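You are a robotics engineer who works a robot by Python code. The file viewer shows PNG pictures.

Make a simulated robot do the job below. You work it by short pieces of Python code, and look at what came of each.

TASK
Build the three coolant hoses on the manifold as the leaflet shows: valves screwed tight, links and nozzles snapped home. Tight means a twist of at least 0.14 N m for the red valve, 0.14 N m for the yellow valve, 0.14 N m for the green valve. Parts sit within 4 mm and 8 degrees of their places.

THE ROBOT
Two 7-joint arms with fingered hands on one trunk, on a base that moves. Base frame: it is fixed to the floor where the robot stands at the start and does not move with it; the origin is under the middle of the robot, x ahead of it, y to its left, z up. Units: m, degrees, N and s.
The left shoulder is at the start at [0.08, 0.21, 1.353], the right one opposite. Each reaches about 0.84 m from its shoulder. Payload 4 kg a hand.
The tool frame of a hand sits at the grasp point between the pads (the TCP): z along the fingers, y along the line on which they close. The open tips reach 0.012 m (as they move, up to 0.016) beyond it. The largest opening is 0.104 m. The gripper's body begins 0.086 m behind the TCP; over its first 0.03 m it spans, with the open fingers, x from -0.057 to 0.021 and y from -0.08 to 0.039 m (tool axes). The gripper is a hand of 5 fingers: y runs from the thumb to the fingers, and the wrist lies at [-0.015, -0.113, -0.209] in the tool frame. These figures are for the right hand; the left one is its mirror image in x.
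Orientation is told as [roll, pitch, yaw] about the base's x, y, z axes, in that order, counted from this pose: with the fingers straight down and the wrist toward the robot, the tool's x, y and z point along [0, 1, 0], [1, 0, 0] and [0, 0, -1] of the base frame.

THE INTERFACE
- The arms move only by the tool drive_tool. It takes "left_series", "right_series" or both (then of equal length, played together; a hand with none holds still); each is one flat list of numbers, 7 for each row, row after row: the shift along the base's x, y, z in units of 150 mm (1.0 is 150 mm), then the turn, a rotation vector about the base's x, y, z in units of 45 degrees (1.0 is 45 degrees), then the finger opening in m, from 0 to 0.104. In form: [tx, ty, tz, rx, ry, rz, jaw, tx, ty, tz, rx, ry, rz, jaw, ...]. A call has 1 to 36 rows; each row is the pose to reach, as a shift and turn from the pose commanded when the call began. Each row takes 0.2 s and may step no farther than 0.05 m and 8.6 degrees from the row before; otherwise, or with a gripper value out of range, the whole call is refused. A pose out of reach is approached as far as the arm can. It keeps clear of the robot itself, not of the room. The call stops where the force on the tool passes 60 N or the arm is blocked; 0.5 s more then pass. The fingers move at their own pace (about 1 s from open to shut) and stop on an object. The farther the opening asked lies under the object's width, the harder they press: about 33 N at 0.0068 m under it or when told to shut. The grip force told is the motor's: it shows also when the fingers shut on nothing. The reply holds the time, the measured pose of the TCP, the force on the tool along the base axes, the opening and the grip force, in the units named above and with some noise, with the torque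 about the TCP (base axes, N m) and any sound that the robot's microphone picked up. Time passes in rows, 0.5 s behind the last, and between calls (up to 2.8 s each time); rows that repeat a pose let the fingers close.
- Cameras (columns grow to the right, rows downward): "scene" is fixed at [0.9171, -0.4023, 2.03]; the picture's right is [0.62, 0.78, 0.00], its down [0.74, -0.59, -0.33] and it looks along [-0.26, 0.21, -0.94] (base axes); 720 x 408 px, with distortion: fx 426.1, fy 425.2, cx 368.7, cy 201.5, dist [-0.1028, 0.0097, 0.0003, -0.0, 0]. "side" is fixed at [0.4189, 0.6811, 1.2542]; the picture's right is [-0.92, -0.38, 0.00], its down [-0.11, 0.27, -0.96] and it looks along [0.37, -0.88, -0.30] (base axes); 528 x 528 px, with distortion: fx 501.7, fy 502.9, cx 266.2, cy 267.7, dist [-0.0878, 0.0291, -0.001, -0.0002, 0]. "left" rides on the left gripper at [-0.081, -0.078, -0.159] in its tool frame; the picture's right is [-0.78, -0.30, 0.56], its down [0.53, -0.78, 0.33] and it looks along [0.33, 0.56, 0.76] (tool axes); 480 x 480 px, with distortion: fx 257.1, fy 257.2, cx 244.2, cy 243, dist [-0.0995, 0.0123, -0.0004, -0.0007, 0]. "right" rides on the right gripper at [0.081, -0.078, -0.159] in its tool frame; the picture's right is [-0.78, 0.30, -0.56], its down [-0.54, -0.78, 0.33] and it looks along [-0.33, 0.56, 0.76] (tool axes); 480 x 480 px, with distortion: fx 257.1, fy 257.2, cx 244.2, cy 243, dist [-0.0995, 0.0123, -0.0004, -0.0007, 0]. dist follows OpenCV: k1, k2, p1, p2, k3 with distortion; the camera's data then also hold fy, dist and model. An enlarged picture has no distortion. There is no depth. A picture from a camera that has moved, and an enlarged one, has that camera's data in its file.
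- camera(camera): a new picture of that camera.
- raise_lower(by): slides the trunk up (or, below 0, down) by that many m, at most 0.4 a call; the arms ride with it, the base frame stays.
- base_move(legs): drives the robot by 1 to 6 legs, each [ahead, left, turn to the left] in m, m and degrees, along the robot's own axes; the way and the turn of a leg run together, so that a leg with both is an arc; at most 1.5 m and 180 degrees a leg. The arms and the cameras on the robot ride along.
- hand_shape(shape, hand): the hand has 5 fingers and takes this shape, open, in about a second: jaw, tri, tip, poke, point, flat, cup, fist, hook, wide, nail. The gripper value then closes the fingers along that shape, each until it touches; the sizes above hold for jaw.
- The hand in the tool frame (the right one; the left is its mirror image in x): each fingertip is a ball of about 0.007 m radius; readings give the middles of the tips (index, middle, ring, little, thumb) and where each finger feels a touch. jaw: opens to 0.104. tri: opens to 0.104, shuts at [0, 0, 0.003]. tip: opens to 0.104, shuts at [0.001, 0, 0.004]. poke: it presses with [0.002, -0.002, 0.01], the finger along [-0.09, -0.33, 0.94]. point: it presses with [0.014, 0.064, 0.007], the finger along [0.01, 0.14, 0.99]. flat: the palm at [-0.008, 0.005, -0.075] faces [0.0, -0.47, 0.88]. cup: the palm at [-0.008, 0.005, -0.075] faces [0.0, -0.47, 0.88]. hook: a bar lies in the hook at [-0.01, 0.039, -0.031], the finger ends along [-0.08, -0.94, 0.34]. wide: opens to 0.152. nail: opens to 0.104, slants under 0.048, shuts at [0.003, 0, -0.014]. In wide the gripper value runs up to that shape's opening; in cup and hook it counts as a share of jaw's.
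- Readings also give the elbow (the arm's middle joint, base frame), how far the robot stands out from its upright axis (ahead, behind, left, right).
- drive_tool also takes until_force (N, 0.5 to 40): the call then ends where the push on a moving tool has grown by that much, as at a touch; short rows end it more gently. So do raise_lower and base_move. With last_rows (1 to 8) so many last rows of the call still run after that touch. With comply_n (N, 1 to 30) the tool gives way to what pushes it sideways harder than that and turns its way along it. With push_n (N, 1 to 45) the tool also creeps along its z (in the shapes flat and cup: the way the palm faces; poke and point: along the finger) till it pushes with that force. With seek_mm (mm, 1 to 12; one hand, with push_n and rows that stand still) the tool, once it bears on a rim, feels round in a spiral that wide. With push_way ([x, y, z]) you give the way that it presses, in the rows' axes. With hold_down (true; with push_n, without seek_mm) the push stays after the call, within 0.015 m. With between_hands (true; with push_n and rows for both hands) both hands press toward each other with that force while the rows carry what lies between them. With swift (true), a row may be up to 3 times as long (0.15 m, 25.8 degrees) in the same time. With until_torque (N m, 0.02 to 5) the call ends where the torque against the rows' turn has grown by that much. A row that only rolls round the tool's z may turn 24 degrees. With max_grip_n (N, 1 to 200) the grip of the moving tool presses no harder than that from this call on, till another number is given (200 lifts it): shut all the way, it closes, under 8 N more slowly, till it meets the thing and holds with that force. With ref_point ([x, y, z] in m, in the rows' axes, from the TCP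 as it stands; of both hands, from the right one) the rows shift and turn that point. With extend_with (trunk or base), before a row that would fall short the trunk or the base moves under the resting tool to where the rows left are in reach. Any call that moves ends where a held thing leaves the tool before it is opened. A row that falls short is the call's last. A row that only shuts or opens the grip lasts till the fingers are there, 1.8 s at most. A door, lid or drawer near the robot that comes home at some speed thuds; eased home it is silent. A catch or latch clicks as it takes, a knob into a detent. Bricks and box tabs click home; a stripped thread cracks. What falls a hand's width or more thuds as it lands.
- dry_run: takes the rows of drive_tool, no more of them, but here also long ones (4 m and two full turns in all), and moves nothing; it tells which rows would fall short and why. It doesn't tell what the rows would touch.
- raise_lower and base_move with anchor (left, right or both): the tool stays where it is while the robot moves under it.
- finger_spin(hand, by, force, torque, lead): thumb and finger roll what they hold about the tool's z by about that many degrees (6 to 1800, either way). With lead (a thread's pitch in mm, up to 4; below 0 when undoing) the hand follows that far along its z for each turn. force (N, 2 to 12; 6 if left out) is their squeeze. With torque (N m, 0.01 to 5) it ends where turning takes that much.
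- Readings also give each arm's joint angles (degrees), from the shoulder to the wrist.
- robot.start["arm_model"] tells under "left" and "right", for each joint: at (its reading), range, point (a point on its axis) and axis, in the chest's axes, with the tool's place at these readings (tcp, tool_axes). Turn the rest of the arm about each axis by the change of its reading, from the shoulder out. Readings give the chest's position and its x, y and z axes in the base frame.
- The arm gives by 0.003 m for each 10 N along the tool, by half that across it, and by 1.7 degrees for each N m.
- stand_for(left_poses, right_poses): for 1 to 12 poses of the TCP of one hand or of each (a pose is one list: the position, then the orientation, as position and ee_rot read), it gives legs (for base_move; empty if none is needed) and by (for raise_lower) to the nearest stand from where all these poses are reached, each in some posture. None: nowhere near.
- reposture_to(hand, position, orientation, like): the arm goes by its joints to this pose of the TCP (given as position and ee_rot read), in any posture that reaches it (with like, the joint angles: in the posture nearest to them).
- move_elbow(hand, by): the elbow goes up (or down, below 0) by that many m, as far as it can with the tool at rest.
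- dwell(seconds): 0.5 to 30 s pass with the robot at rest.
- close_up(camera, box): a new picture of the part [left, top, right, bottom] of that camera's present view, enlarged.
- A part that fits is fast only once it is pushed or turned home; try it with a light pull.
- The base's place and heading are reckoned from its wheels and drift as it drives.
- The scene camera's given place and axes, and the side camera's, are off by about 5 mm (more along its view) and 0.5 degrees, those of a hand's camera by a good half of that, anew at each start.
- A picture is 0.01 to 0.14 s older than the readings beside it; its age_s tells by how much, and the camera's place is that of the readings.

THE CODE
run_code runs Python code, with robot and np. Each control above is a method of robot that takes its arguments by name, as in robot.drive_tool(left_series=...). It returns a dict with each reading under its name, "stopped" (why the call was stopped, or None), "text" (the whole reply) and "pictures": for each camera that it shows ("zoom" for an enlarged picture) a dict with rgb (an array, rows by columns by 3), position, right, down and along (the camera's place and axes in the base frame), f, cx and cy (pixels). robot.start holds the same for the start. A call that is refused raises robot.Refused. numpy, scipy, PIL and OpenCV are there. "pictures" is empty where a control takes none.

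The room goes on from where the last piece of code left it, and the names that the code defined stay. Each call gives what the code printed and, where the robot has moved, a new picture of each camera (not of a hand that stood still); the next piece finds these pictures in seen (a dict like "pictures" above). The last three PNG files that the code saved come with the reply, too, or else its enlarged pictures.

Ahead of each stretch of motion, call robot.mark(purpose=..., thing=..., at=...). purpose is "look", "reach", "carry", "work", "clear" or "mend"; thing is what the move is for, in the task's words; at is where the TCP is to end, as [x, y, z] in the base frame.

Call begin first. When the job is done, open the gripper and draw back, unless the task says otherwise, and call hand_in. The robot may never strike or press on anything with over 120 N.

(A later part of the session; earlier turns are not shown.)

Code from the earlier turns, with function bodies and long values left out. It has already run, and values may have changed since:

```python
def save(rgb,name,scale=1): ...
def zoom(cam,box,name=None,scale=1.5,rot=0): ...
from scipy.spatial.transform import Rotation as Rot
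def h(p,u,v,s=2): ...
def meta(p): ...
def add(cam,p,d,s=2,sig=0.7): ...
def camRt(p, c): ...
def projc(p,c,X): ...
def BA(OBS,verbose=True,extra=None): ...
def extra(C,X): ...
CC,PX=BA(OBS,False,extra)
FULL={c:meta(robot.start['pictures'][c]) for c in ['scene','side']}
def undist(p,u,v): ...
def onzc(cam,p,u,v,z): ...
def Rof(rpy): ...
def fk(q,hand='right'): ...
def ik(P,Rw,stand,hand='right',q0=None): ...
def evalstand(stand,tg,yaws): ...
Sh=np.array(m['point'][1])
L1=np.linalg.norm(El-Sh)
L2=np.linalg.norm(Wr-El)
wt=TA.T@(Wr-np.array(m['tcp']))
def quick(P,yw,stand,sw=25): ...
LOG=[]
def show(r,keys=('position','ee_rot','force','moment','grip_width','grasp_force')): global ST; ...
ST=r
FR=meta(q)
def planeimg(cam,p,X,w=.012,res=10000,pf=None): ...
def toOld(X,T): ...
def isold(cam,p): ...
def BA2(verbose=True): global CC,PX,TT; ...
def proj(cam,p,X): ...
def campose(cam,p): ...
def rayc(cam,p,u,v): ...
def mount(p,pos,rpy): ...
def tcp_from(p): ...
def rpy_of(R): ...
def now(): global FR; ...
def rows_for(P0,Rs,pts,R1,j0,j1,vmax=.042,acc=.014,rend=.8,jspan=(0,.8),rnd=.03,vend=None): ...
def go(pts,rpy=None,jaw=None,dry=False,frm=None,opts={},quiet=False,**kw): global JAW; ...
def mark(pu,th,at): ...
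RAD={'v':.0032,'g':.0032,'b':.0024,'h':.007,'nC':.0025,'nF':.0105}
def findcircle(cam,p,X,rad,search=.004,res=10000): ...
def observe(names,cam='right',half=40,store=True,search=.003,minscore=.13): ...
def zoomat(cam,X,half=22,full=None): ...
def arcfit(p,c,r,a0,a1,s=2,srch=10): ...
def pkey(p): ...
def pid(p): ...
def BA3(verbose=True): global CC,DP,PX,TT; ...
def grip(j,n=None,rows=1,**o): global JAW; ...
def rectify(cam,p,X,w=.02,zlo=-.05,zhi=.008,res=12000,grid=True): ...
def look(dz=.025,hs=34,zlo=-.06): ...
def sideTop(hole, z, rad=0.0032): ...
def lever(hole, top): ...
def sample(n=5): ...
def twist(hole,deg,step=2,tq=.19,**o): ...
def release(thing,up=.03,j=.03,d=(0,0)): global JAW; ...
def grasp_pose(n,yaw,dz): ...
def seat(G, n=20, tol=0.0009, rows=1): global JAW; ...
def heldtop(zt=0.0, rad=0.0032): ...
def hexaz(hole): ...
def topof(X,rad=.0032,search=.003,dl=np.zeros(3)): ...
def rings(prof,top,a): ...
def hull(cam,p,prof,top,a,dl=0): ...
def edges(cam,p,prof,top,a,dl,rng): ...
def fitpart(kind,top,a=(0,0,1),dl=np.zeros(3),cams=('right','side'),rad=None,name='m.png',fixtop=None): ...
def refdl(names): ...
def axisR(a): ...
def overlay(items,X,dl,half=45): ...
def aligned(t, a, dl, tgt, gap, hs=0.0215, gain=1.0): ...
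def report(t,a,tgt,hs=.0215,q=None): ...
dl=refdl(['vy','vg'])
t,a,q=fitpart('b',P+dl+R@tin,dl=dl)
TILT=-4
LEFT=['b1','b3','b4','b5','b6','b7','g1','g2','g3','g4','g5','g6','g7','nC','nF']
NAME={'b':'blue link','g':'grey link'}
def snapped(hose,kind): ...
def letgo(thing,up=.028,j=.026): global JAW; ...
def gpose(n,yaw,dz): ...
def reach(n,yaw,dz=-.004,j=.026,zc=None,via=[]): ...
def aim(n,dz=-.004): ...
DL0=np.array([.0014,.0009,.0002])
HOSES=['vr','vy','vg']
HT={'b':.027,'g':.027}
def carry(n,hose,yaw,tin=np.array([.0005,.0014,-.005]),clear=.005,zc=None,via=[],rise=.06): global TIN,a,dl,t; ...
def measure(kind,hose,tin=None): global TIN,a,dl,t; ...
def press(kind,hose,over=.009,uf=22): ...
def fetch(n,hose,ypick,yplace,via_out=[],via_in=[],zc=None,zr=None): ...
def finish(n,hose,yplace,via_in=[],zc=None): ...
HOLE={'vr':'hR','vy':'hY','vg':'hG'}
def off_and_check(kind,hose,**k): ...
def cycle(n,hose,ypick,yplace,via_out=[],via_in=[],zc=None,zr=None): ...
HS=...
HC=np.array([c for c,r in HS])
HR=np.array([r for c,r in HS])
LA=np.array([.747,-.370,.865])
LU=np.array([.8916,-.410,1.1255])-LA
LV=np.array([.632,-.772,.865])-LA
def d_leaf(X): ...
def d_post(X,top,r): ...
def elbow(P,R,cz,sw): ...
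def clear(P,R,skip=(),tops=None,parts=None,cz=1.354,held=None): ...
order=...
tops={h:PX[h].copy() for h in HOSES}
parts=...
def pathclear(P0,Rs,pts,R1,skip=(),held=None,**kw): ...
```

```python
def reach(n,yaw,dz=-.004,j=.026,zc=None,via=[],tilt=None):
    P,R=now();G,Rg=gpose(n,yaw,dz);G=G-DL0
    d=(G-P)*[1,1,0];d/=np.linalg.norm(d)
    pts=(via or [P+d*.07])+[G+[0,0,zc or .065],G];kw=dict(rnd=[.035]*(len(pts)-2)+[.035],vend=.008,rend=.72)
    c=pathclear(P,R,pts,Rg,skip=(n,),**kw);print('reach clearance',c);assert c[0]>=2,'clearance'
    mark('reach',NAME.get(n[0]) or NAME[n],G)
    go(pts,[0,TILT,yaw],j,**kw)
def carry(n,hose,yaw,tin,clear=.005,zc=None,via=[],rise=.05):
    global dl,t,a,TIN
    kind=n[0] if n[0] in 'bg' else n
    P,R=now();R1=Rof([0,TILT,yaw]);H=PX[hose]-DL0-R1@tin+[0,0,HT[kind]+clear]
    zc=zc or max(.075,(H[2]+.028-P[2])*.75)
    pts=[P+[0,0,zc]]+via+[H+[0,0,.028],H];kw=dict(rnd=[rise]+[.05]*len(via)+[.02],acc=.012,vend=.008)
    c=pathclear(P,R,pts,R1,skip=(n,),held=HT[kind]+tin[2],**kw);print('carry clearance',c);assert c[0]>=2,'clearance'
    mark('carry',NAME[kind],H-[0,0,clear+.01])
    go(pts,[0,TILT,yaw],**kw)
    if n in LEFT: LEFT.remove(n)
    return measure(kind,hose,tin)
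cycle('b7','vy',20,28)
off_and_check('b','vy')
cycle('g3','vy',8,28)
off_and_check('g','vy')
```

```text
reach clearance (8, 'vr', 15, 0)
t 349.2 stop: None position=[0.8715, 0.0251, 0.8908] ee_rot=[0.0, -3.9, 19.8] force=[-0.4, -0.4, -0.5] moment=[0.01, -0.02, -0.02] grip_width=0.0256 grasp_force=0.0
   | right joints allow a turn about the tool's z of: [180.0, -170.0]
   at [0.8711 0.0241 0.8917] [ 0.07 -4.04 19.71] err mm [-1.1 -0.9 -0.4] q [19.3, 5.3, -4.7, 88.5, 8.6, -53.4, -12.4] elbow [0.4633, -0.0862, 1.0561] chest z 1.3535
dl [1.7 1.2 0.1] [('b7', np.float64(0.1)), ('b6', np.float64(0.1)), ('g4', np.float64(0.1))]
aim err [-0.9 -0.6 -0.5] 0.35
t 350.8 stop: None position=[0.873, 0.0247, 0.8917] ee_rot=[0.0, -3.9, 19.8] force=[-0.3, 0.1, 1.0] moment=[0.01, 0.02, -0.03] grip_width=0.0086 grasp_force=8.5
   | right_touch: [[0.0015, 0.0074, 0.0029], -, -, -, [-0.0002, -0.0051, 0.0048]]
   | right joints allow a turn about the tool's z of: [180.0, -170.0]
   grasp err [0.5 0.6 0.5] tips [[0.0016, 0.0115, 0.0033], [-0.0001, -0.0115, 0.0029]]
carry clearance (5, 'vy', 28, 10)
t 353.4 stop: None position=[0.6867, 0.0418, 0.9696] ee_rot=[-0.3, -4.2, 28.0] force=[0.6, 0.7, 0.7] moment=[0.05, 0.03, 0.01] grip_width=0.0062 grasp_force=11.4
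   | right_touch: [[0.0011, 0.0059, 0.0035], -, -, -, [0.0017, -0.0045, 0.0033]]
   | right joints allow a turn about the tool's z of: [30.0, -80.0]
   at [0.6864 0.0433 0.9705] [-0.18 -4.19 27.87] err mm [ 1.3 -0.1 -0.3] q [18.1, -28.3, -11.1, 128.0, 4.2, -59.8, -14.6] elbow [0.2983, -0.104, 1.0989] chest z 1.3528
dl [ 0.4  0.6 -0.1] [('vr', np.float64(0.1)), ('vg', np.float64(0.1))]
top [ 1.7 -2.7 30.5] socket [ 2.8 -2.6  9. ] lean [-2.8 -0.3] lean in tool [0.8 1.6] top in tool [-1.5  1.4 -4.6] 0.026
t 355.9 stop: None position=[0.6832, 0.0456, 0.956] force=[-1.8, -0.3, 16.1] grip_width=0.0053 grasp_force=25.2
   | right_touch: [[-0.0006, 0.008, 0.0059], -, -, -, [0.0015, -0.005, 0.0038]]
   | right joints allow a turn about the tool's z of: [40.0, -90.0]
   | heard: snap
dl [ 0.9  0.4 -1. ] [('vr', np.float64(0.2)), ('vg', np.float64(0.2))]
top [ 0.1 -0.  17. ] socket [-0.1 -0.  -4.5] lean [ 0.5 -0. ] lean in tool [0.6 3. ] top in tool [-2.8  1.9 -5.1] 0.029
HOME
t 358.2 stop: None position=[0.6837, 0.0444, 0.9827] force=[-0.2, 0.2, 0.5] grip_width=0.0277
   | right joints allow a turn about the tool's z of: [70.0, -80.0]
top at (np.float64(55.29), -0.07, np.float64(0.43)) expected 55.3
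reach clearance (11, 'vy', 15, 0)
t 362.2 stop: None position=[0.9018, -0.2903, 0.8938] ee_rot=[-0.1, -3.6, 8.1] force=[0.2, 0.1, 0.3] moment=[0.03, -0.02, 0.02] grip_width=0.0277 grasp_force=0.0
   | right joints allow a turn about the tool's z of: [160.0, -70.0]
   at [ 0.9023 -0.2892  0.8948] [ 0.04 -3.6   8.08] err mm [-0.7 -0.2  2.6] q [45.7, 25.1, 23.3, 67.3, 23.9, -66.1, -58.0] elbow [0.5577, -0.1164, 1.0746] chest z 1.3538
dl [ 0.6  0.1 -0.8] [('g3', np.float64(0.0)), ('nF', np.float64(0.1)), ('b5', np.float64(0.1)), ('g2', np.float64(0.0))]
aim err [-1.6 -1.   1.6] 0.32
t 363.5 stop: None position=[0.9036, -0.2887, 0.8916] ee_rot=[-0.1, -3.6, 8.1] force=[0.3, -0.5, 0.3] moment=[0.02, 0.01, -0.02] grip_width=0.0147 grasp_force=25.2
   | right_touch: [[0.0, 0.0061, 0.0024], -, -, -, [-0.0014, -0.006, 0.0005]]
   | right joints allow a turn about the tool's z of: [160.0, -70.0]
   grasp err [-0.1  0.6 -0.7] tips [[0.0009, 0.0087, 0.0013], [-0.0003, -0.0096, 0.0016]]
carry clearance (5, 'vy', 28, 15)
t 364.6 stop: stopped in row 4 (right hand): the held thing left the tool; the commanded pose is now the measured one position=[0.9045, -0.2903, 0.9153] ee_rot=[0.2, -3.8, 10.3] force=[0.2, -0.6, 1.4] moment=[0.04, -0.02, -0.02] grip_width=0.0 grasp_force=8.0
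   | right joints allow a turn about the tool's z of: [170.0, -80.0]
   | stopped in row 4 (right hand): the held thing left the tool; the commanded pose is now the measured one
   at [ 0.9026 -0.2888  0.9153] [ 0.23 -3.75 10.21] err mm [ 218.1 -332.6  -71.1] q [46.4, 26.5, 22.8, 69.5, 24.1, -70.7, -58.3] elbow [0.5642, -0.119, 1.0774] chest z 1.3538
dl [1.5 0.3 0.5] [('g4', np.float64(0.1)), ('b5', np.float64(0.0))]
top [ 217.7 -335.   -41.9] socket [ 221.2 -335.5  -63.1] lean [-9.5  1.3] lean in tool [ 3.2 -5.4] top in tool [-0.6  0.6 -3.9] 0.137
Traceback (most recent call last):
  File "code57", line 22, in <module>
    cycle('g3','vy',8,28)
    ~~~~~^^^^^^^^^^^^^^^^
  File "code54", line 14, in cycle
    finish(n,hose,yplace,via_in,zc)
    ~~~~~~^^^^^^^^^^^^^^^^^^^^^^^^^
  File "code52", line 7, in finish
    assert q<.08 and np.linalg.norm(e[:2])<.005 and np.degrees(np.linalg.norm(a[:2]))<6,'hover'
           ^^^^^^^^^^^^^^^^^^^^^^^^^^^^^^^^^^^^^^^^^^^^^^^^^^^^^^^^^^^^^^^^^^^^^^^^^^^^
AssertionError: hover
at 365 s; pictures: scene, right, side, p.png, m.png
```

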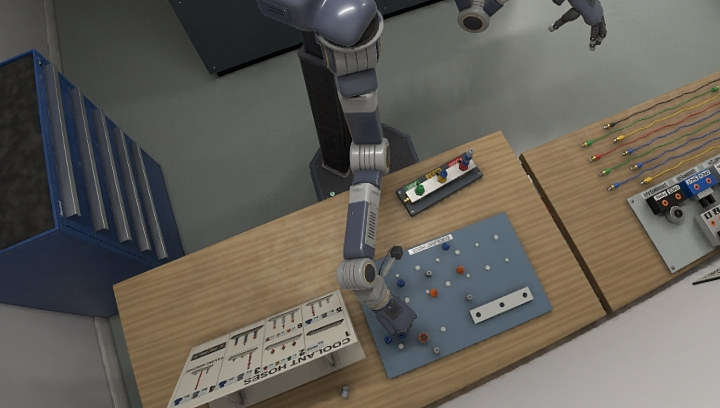

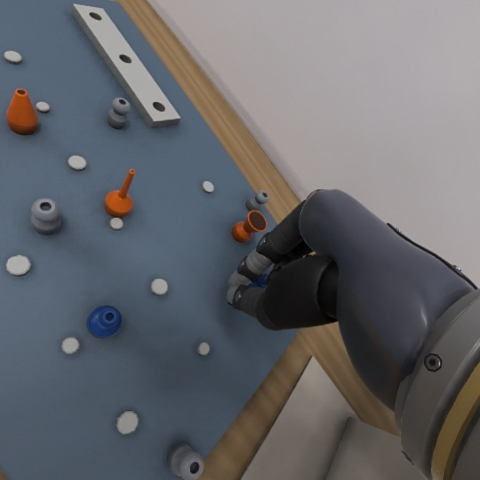

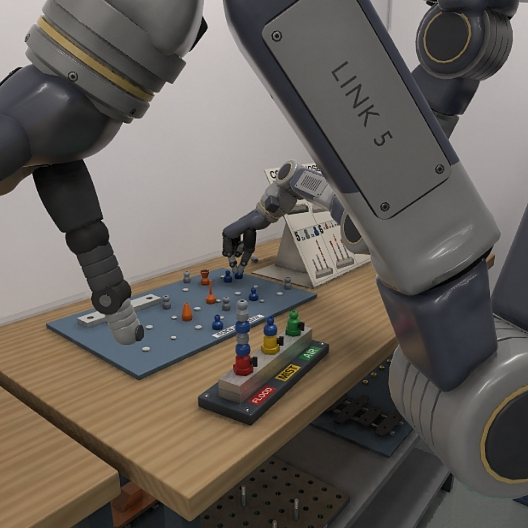

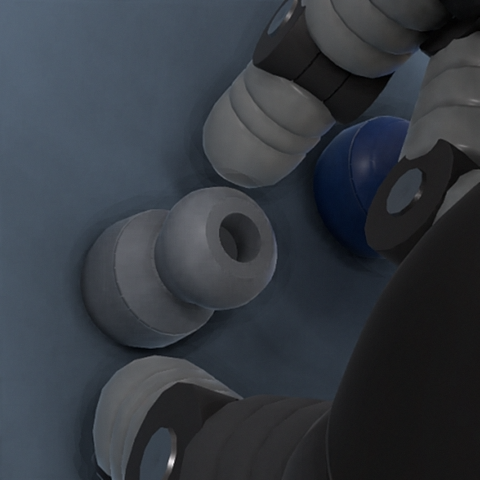

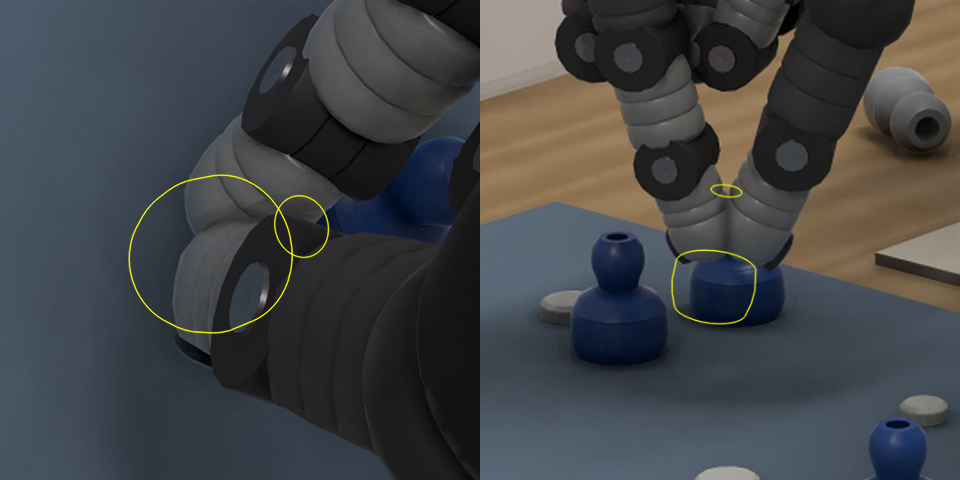

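```python
za=zoom('scene',[305,355,395,406],'a.png',1.5)
zb=zoom('side',[215,235,285,305],'b.png',1.5)
r=robot.dwell(seconds=1);show(r)
zc=zoom('scene',[290,250,570,408],'c.png',1.8)
print(onzc('scene',FULL['scene'],345,392,.87))
```

```text
t 365.9 stop: None position=[0.9042, -0.2897, 0.9157] ee_rot=[0.2, -3.8, 10.3] force=[0.4, -0.5, -0.7] moment=[0.02, 0.01, 0.01] grip_width=0.0 grasp_force=25.2
   | right_mean force: [-0.17, -0.14, -0.25]
[ 0.96459562 -0.51668936  0.87      ]
at 366 s; pictures: scene, side, a.png, b.png, c.png
```

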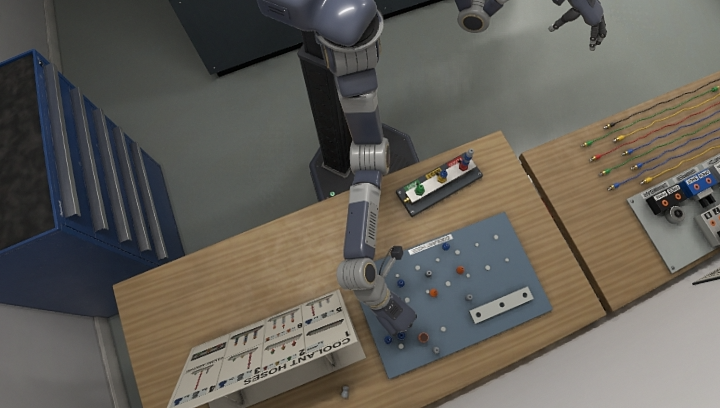

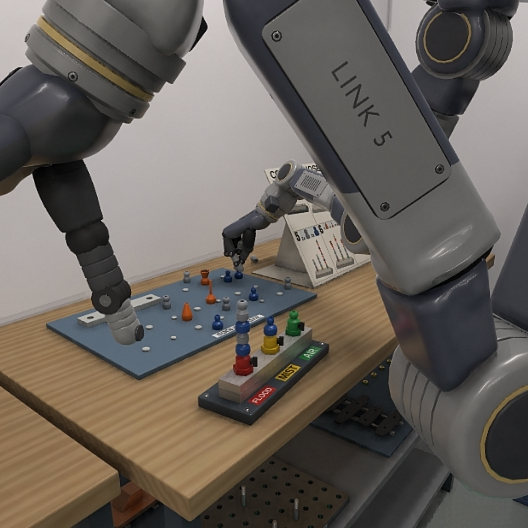

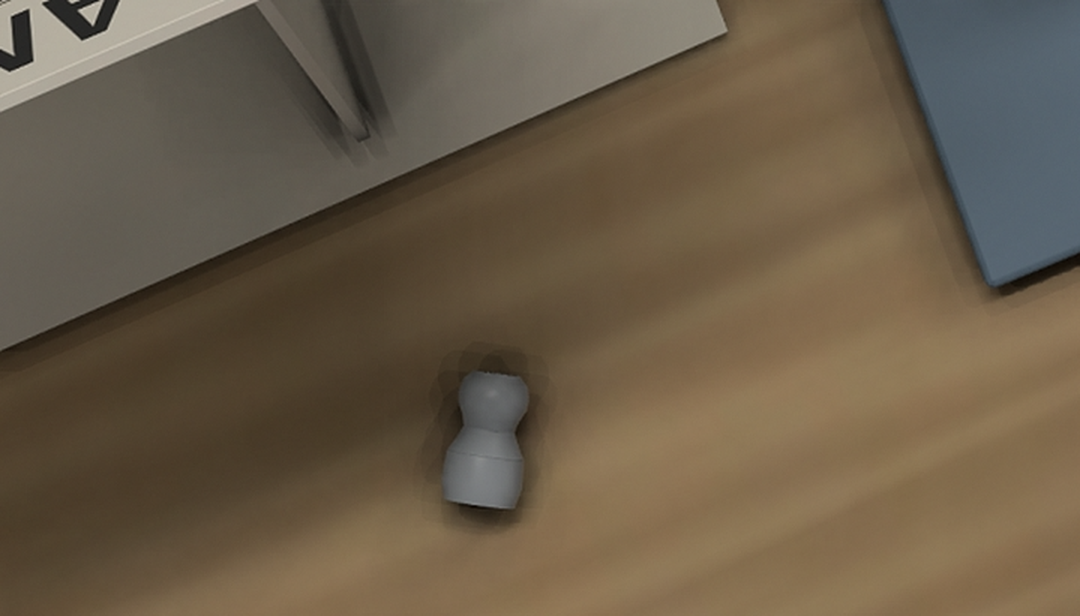

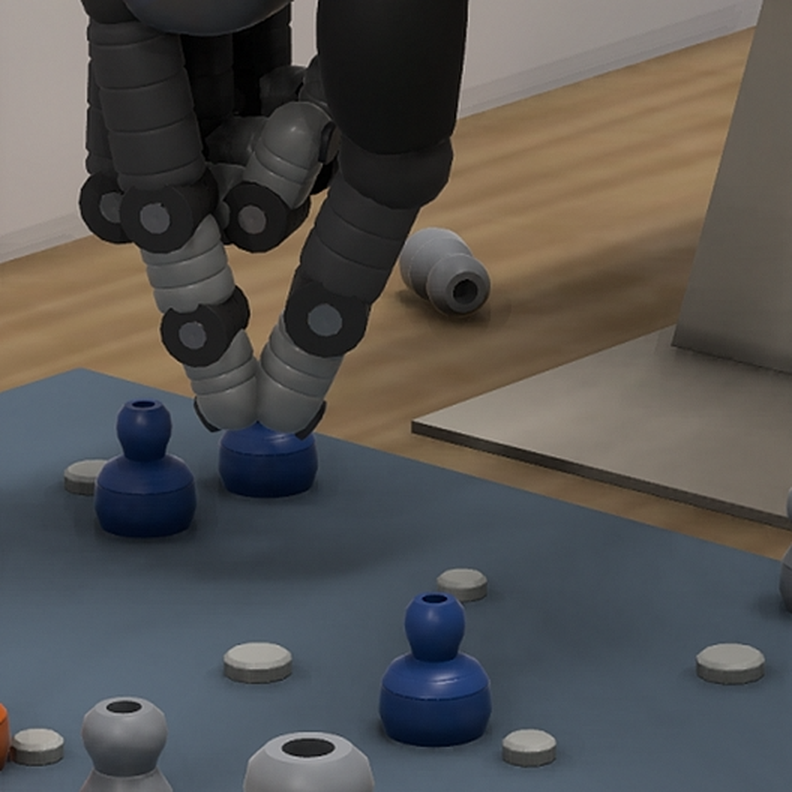

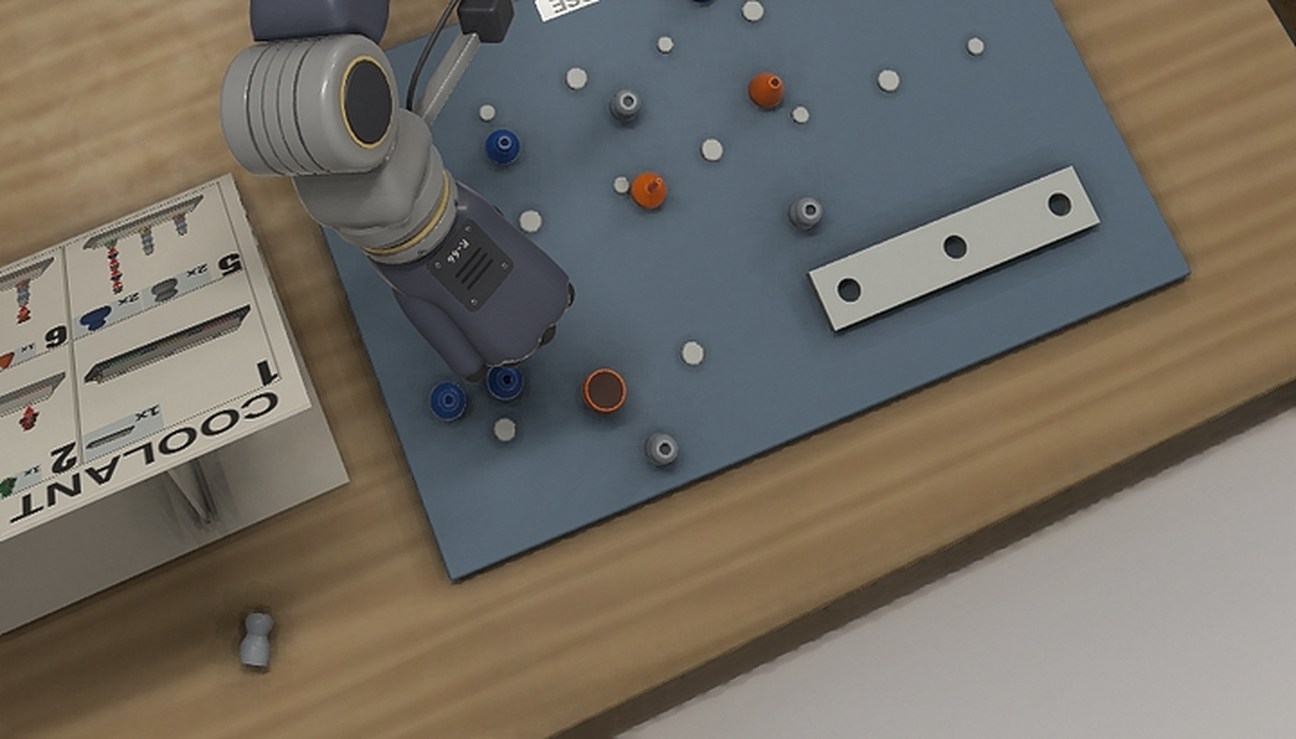

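```python
LOST=onzc('scene',FULL['scene'],345,392,.87);print(LEFT)
JAW=0.
P,R=now();G,Rg=gpose('g2',-48,-.004);G=G-DL0
pts=[P+[.005,0,.04],G+[0,0,.055]]
print(pathclear(P,R,pts,Rg,skip=('g2',)))
mark('reach','grey link',G)
go(pts,[0,TILT,-48],.03,rnd=.03)
r=robot.hand_shape(shape='tri',hand='right');show(r);print(r['right_fingertips']);JAW=r['right_grip_width']
P,R=now()
zs=zoomat('side',P+[0,0,.01],45);save(zs['rgb'],'a.png',1.5)
```

```text
['b3', 'b4', 'b5', 'b6', 'g1', 'g2', 'g4', 'g7', 'nC', 'nF']
(25, 'b3', 0, 0)
t 368.8 stop: None position=[1.0291, -0.2696, 0.9468] ee_rot=[-0.2, -3.9, -48.1] force=[0.5, -1.1, 0.1] moment=[0.0, 0.0, -0.01] grip_width=0.0302 grasp_force=0.1
   | right joints allow a turn about the tool's z of: [40.0, -90.0]
   at [ 1.0279 -0.2694  0.9479] [ -0.1   -3.8  -48.15] err mm [0.4 0.2 0.6] q [26.6, 43.8, 22.1, 49.5, -37.8, -56.2, 36.0] elbow [0.6489, -0.083, 1.1243] chest z 1.3533
t 369.7 stop: None position=[1.0291, -0.2696, 0.9468] ee_rot=[-0.1, -3.9, -48.1] force=[0.7, -0.2, -0.4] moment=[0.04, 0.0, -0.03] grip_width=0.1006 grasp_force=0.1
[[0.0072, 0.057, 0.0032], [-0.0102, 0.0533, 0.0051], [-0.0249, -0.0078, -0.0561], [-0.0356, -0.0084, -0.0615], [0.0005, -0.0596, 0.0019]]
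at 370 s; pictures: scene, right, side, a.png
```

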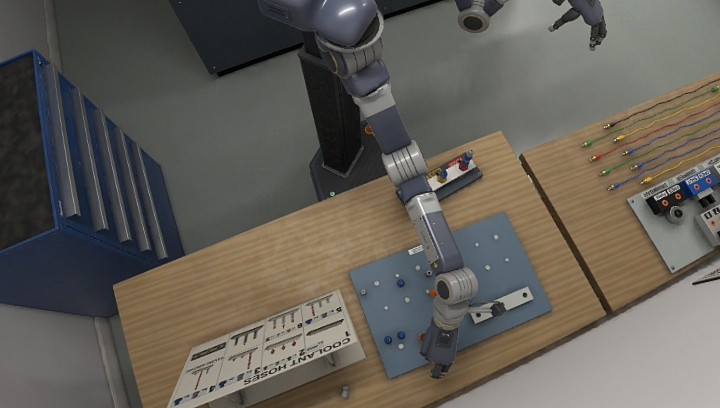

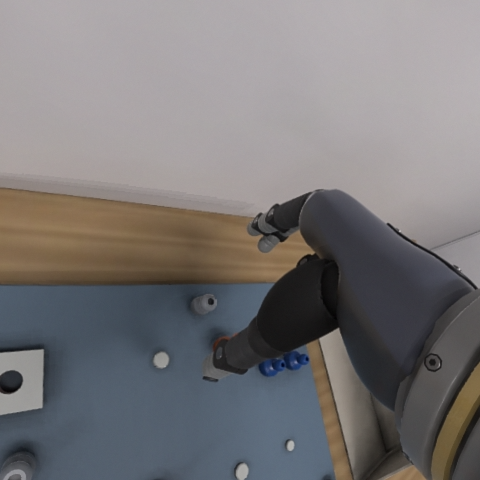

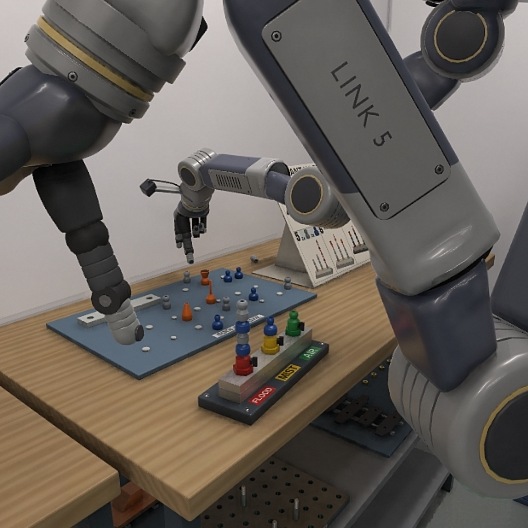

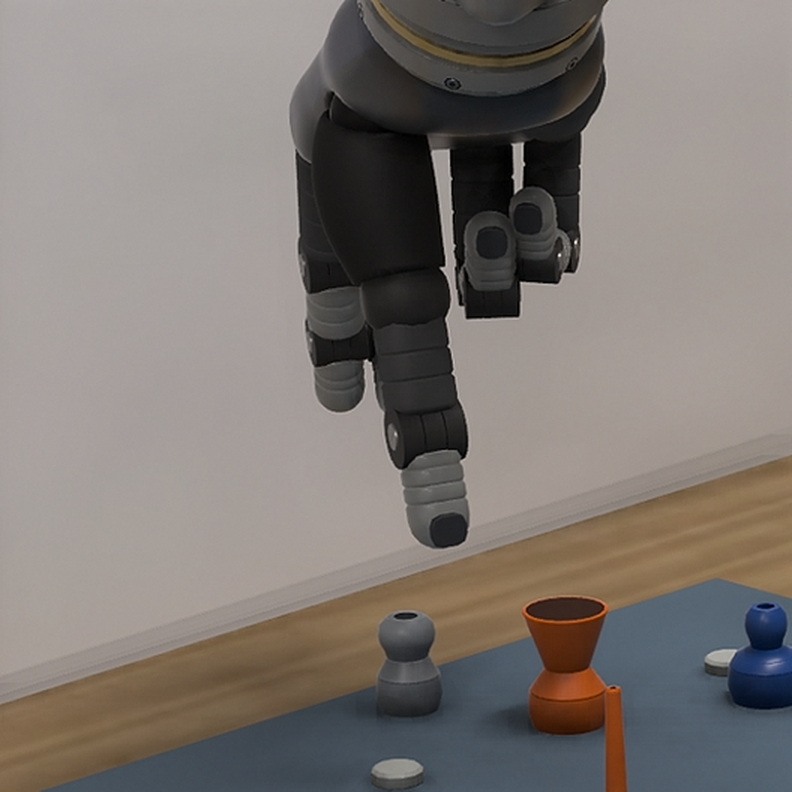

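```python
PIN=np.array([-.0005,.0018,0])
HS=[h_ for i,h_ in enumerate(HS) if i not in(0,1,5,6,7)]+[((.007,.018,.004),.008),((.007,.029,-.012),.010),((-.009,.018,.005),.008),((-.010,.031,-.011),.010),((-.011,.042,-.035),.011),((-.011,.038,-.058),.011)]
HC=np.array([c for c,r in HS]);HR=np.array([r for c,r in HS])
P,R=now();dl=refdl(['g2','b3','b4','g1']);G,Rg=gpose('g2',-48,-.004);G=G-dl
print(clear(G+dl,Rg,skip=('g2',)))
go([G],[0,TILT,-48],.027,acc=.007,vend=.005,jspan=(0,.4))
print(ST['right_fingertips'])
P,G,s=aim('g2')
zs=zoomat('side',P+[0,0,.005],22);save(rectify('side',zs,PX['g2'],w=.025,zlo=-.035,zhi=.025),'a.png')
```

```text
dl [ 1.3  1.  -1.1] [('g2', np.float64(0.3)), ('b3', np.float64(0.3)), ('b4', np.float64(0.5))]
(18, 'nF', 11, np.float64(0.554))
t 371.4 stop: None position=[1.0263, -0.2703, 0.8922] ee_rot=[-0.1, -4.3, -48.1] force=[0.9, 0.4, 0.9] moment=[0.02, -0.02, 0.0] grip_width=0.0285 grasp_force=0.2
   | right joints allow a turn about the tool's z of: [30.0, -80.0]
   at [ 1.026  -0.2702  0.8923] [-2.000e-02 -4.230e+00 -4.815e+01] err mm [-1.  -0.7 -1.2] q [28.4, 42.9, 21.1, 40.0, -41.4, -47.4, 42.9] elbow [0.6452, -0.087, 1.1189] chest z 1.3533
[[0.0077, 0.0195, 0.0026], [-0.0092, 0.0192, 0.0029], [-0.025, -0.0076, -0.055], [-0.0356, -0.0084, -0.0615], [-0.0004, -0.0207, 0.0032]]
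dl [ 1.8 -0.4 -0.5] [('b3', np.float64(0.1))]
aim err [ 3.5  0.5 -0.6] 0.05
at 371 s; pictures: scene, right, side, p.png, a.png
```

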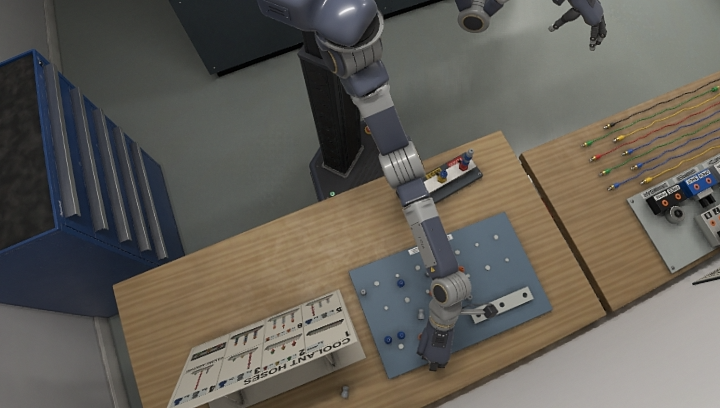

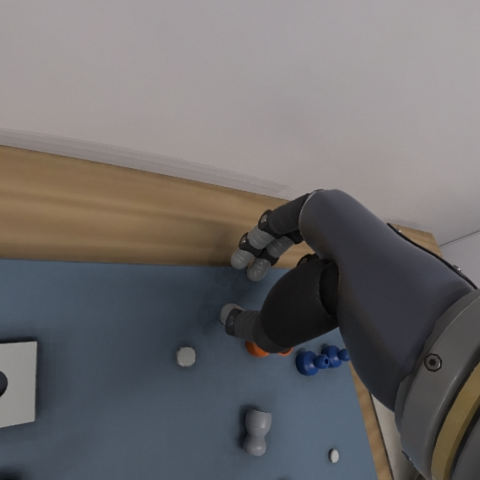

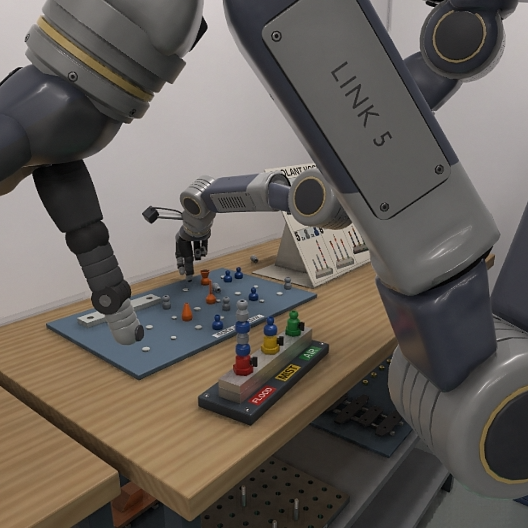

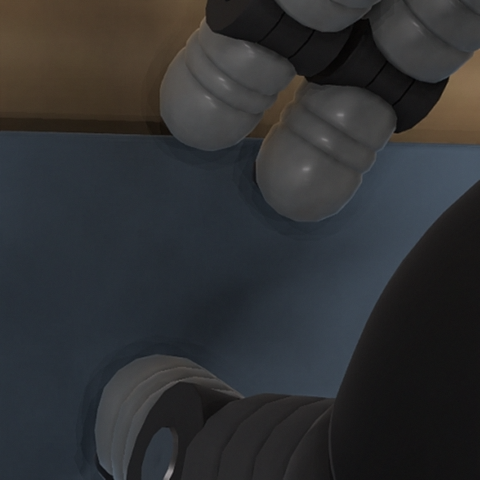

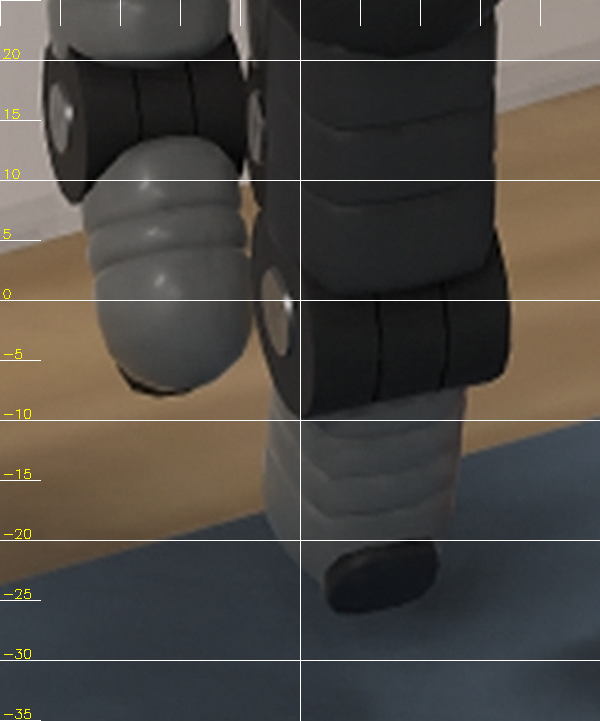

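```python
X=onzc('right',FR,257,430,.878);print(X)
za=zoomat('right',X,45);save(za['rgb'],'a.png',1.5)
zb=zoom('side',[170,250,250,330],'b.png',1.5)
zc=zoom('scene',[330,255,530,375],'c.png',1.8)
print([ (l['time'],l['right_shape'],l['right_grip_width']) for l in LOG[-6:]])
```

```text
[ 0.93274306 -0.24293787  0.878     ]
[(363.5, 'tip', 0.0147), (364.6, 'tip', 0.0), (365.9, 'tip', 0.0), (368.8, 'tip', 0.0302), (369.7, 'tri', 0.1006), (371.4, 'tri', 0.0285)]
at 371 s; pictures: a.png, b.png, c.png
```

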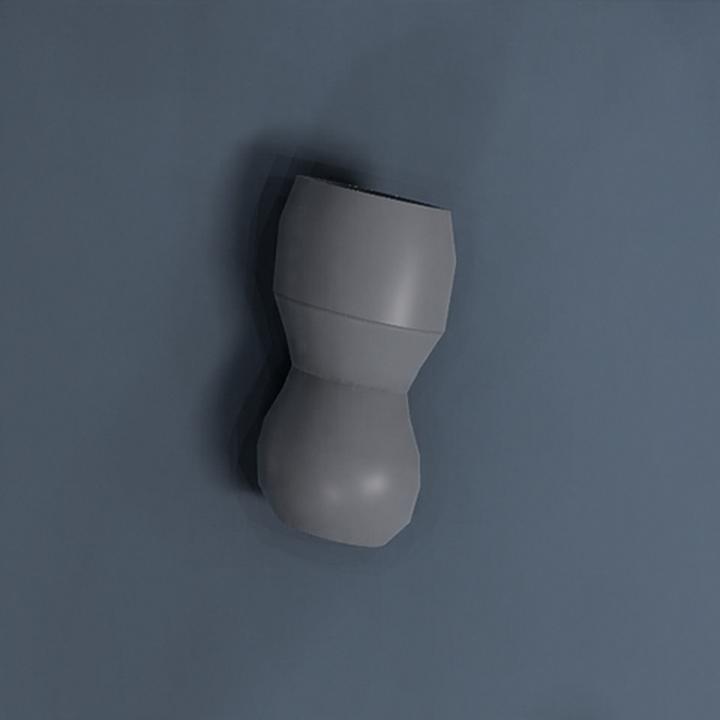

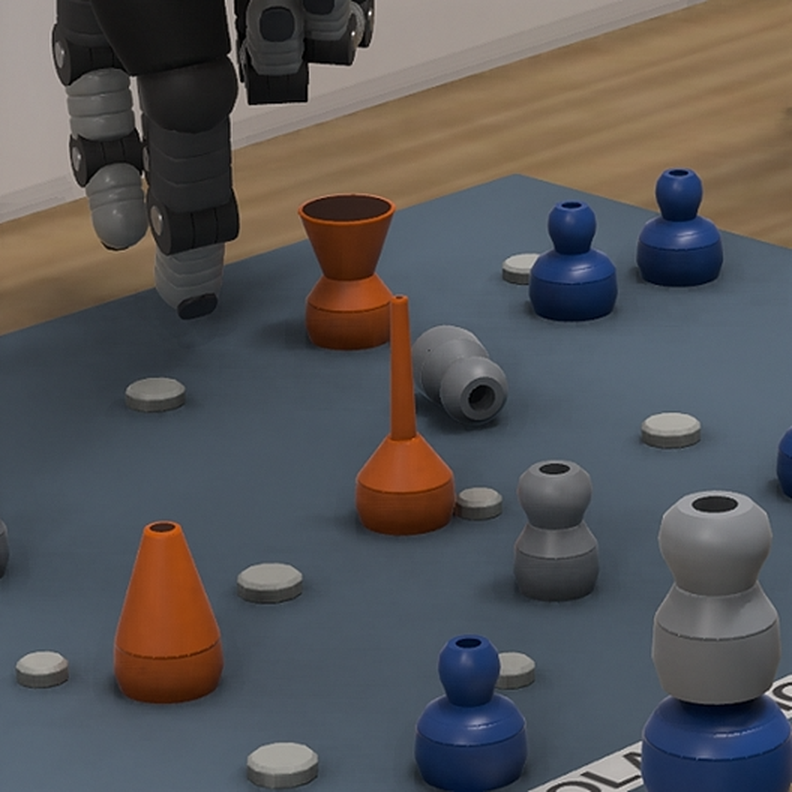

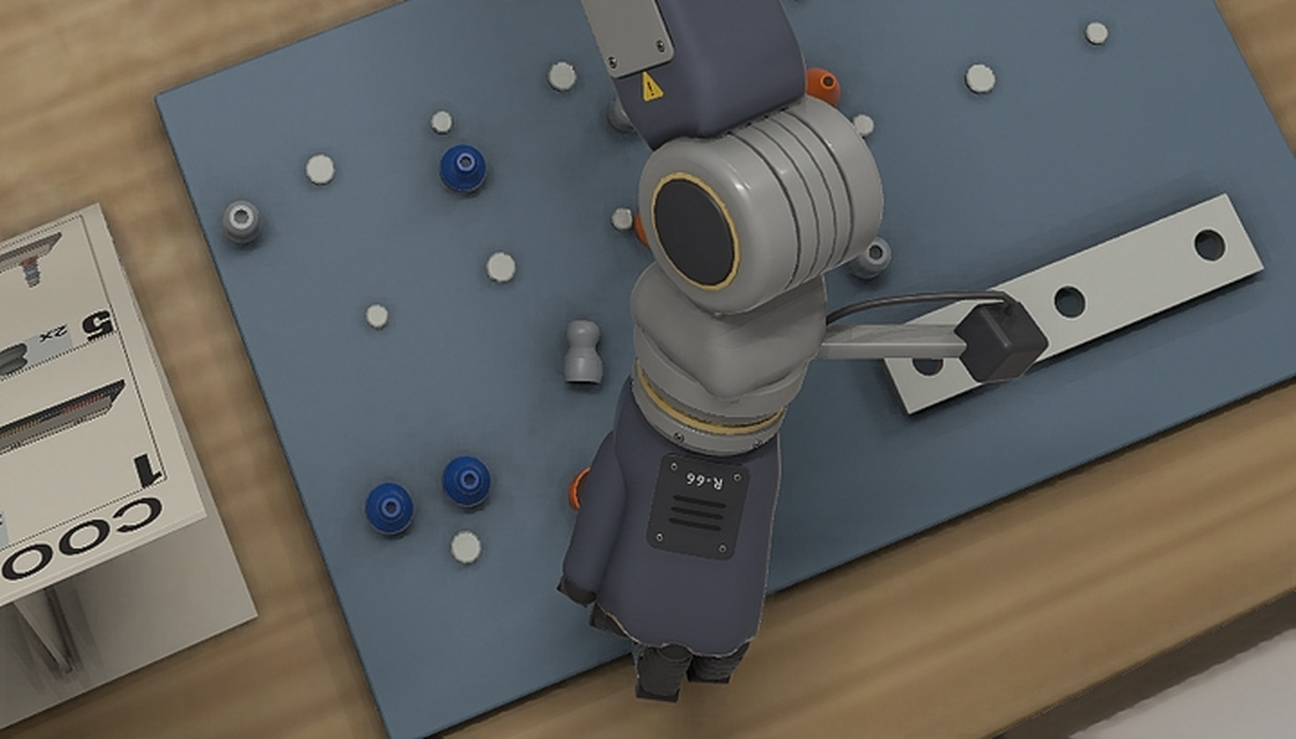

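```python
PIN=np.array([-.0005,.0025,0]);LEFT.remove('g2');LY2=np.array([.933,-.243,.878])
def seat(G,n=15,tol=.0009,rows=1):
    global JAW
    P,R=now();e=G-P;pre=[]
    if np.linalg.norm(e)<tol: e=e*0
    else: pre=(list(e/.15)+[0,0,0,JAW])
    r=robot.drive_tool(right_series=[float(x) for x in pre+(list(e/.15)+[0,0,0,0])*rows],max_grip_n=n);JAW=0;show(r,('force','grip_width','grasp_force'))
    print('   tips',[r['right_fingertips'][i] for i in(0,1,4)])
P,R=now()
reach('g1',20,j=JAW,via=[P+[0,0,.065]])
P,G,s=aim('g1');print(ST['right_fingertips'])
```

```text
reach clearance (13, 'nF', 10, 1)
t 374.7 stop: None position=[0.9794, -0.1152, 0.8933] ee_rot=[0.2, -3.8, 20.1] force=[0.5, 0.0, 0.4] moment=[0.02, -0.03, 0.01] grip_width=0.0275 grasp_force=0.1
   | right joints allow a turn about the tool's z of: [130.0, -60.0]
   at [ 0.9796 -0.1153  0.8941] [ 0.3  -3.66 20.22] err mm [1.1 0.1 2. ] q [27.9, 27.8, 14.7, 62.4, 20.7, -57.9, -44.8] elbow [0.5763, -0.085, 1.079] chest z 1.3533
dl [0.4 1.1 0.3] [('g1', np.float64(0.1)), ('nC', np.float64(0.2)), ('nF', np.float64(0.1))]
aim err [0.  0.3 2. ] 0.33
[[0.0082, 0.0203, 0.0043], [-0.0091, 0.0201, 0.0029], [-0.025, -0.0076, -0.055], [-0.0356, -0.0084, -0.0615], [-0.0004, -0.0207, 0.0032]]
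at 375 s; pictures: scene, right, side, p.png
```

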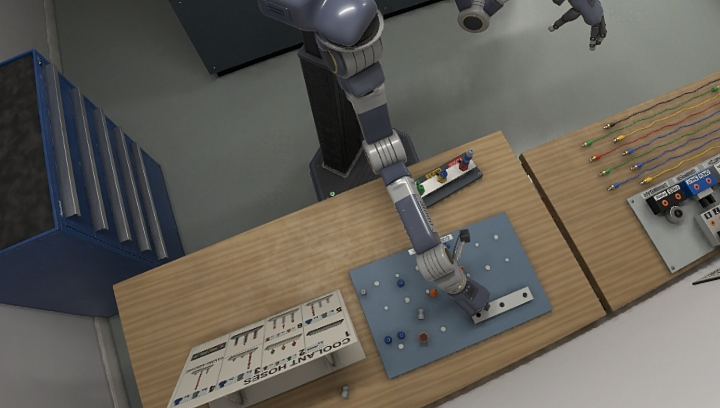

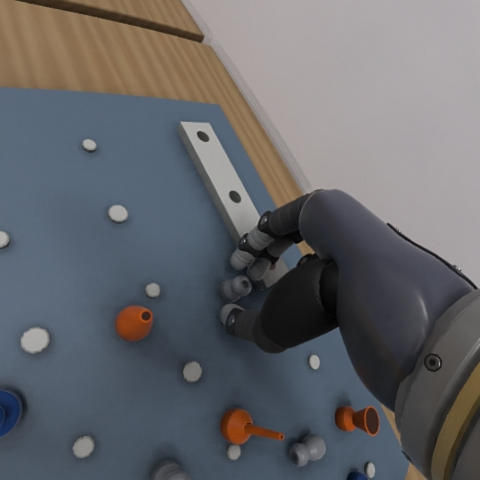

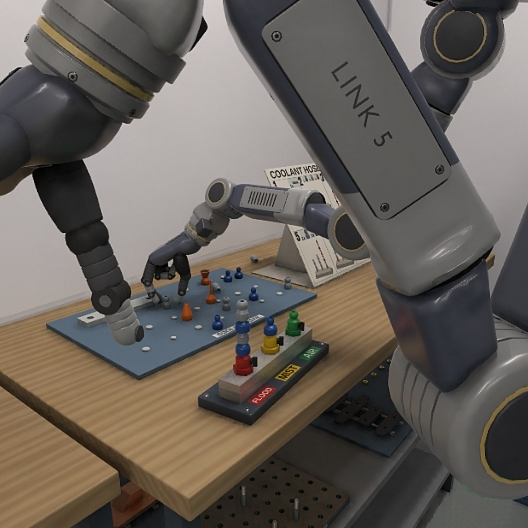

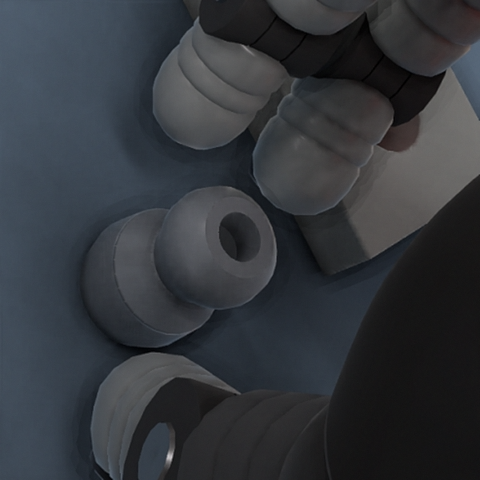

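```python
seat(P+(G-P)*.9+[0,0,-.001],15)
P,R=now();dl=refdl(['nC','nF','g4','b6'])
t,a,q=fitpart('g',PX['g1'],dl=dl);report(t,a,PX['g1'],q=q)
```

```text
t 376.3 stop: None force=[0.1, 0.3, 0.8] grip_width=0.0048 grasp_force=10.2
   | right_touch: [[0.0047, 0.0032, 0.0019], [-0.006, 0.0063, 0.0062], -, -, [-0.0015, -0.006, 0.0034]]
   | right joints allow a turn about the tool's z of: [130.0, -60.0]
   tips [[0.0078, 0.0049, 0.0044], [-0.0091, 0.0105, 0.004], [0.0, -0.0103, 0.0026]]
dl [ 1.4  1.  -0.5] [('nC', np.float64(0.1)), ('nF', np.float64(0.2))]
top [-1.5 -2.8  0.7] socket [ -1.7  -3.3 -20.8] lean [0.4 1.1] lean in tool [1.  4.5] top in tool [-2.8  0.7 -6.5] 0.066
at 376 s; pictures: scene, right, side, m.png
```

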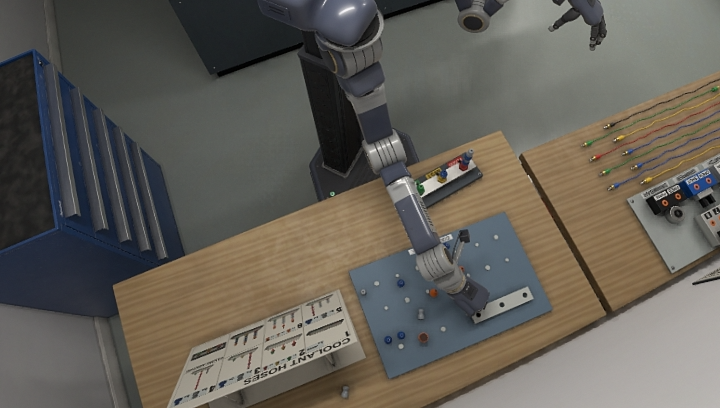

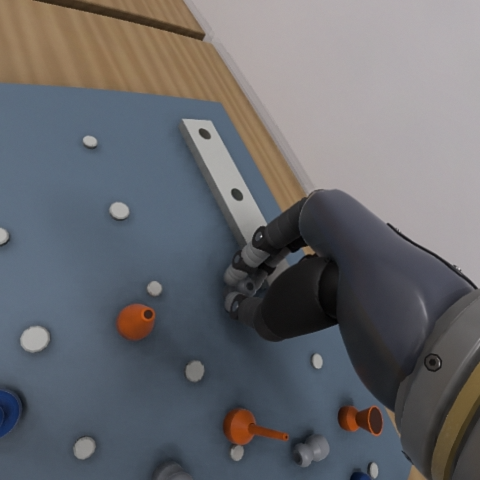

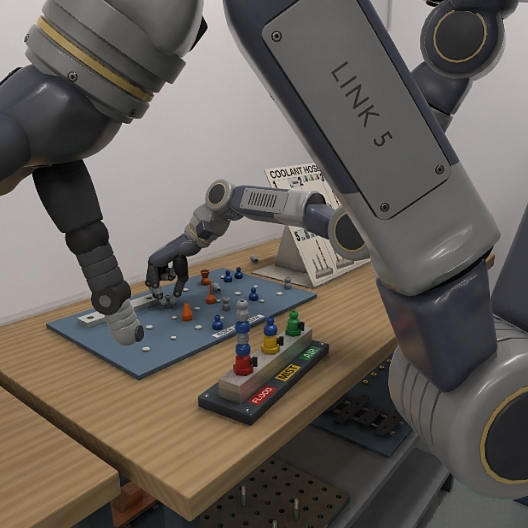

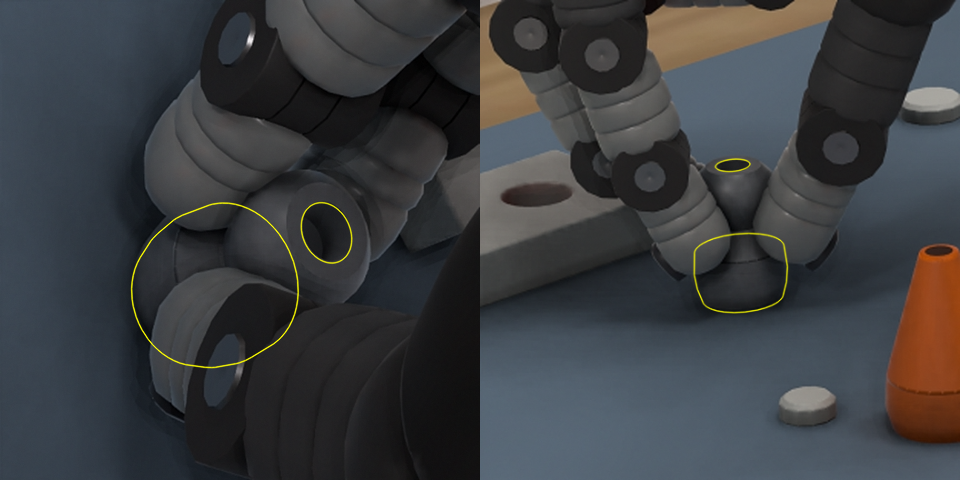

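```python
def carry(n,hose,yaw,tin,clear=.005,zc=None,via=[],rise=.05,opts={},tilt=None):
    global dl,t,a,TIN
    kind=n[0] if n[0] in 'bg' else n
    tl=TILT if tilt is None else tilt
    P,R=now();R1=Rof([0,tl,yaw]);H=PX[hose]-DL0-R1@tin+[0,0,HT[kind]+clear]
    zc=zc or max(.075,(H[2]+.028-P[2])*.75)
    pts=[P+[0,0,zc]]+via+[H+[0,0,.028],H];kw=dict(rnd=[rise]+[.05]*len(via)+[.02],acc=.012,vend=.008)
    c=pathclear(P,R,pts,R1,skip=(n,),held=HT[kind]+tin[2],**kw);print('carry clearance',c);assert c[0]>=2,'clearance'
    mark('carry',NAME[kind],H-[0,0,clear+.01])
    r=go(pts,[0,tl,yaw],opts=opts,**kw);print('   tips',[r['right_fingertips'][i] for i in(0,1,4)])
    assert not r['stopped'],'stopped'
    if n in LEFT: LEFT.remove(n)
    return measure(kind,hose,tin)
carry('g1','vy',28,R.T@(t-dl-P),opts=dict(max_grip_n=11))
```

```text
carry clearance (5, 'vy', 29, 14)
t 380.3 stop: None position=[0.685, 0.0468, 0.987] ee_rot=[0.0, -4.2, 28.0] force=[-0.4, 0.0, -0.6] moment=[-0.01, -0.01, 0.0] grip_width=0.0048 grasp_force=11.4
   | right_touch: [[0.005, 0.0051, 0.001], [-0.006, 0.0073, 0.0054], -, -, [-0.0009, -0.0048, 0.0031]]
   | right joints allow a turn about the tool's z of: [80.0, -80.0]
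   at [0.6829 0.045  0.9853] [ 0.09 -4.24 28.07] err mm [-0.9 -2.4 -1.6] q [7.5, -26.6, -4.9, 130.6, 3.2, -63.1, -8.0] elbow [0.3058, -0.1307, 1.0943] chest z 1.3544
   tips [[0.0078, 0.0046, 0.0032], [-0.0091, 0.0105, 0.004], [0.0001, -0.0103, 0.002]]
dl [1.8 1.9 1. ] [('vr', np.float64(0.1)), ('vg', np.float64(0.2)), ('b5', np.float64(0.0))]
top [ 1.7 -0.9 31.6] socket [ 1.  -1.1 10.1] lean [1.7 0.6] lean in tool [-0.2  6. ] top in tool [-3.5  2.9 -6.7] 0.021
at 380 s; pictures: scene, right, side, m.png
```

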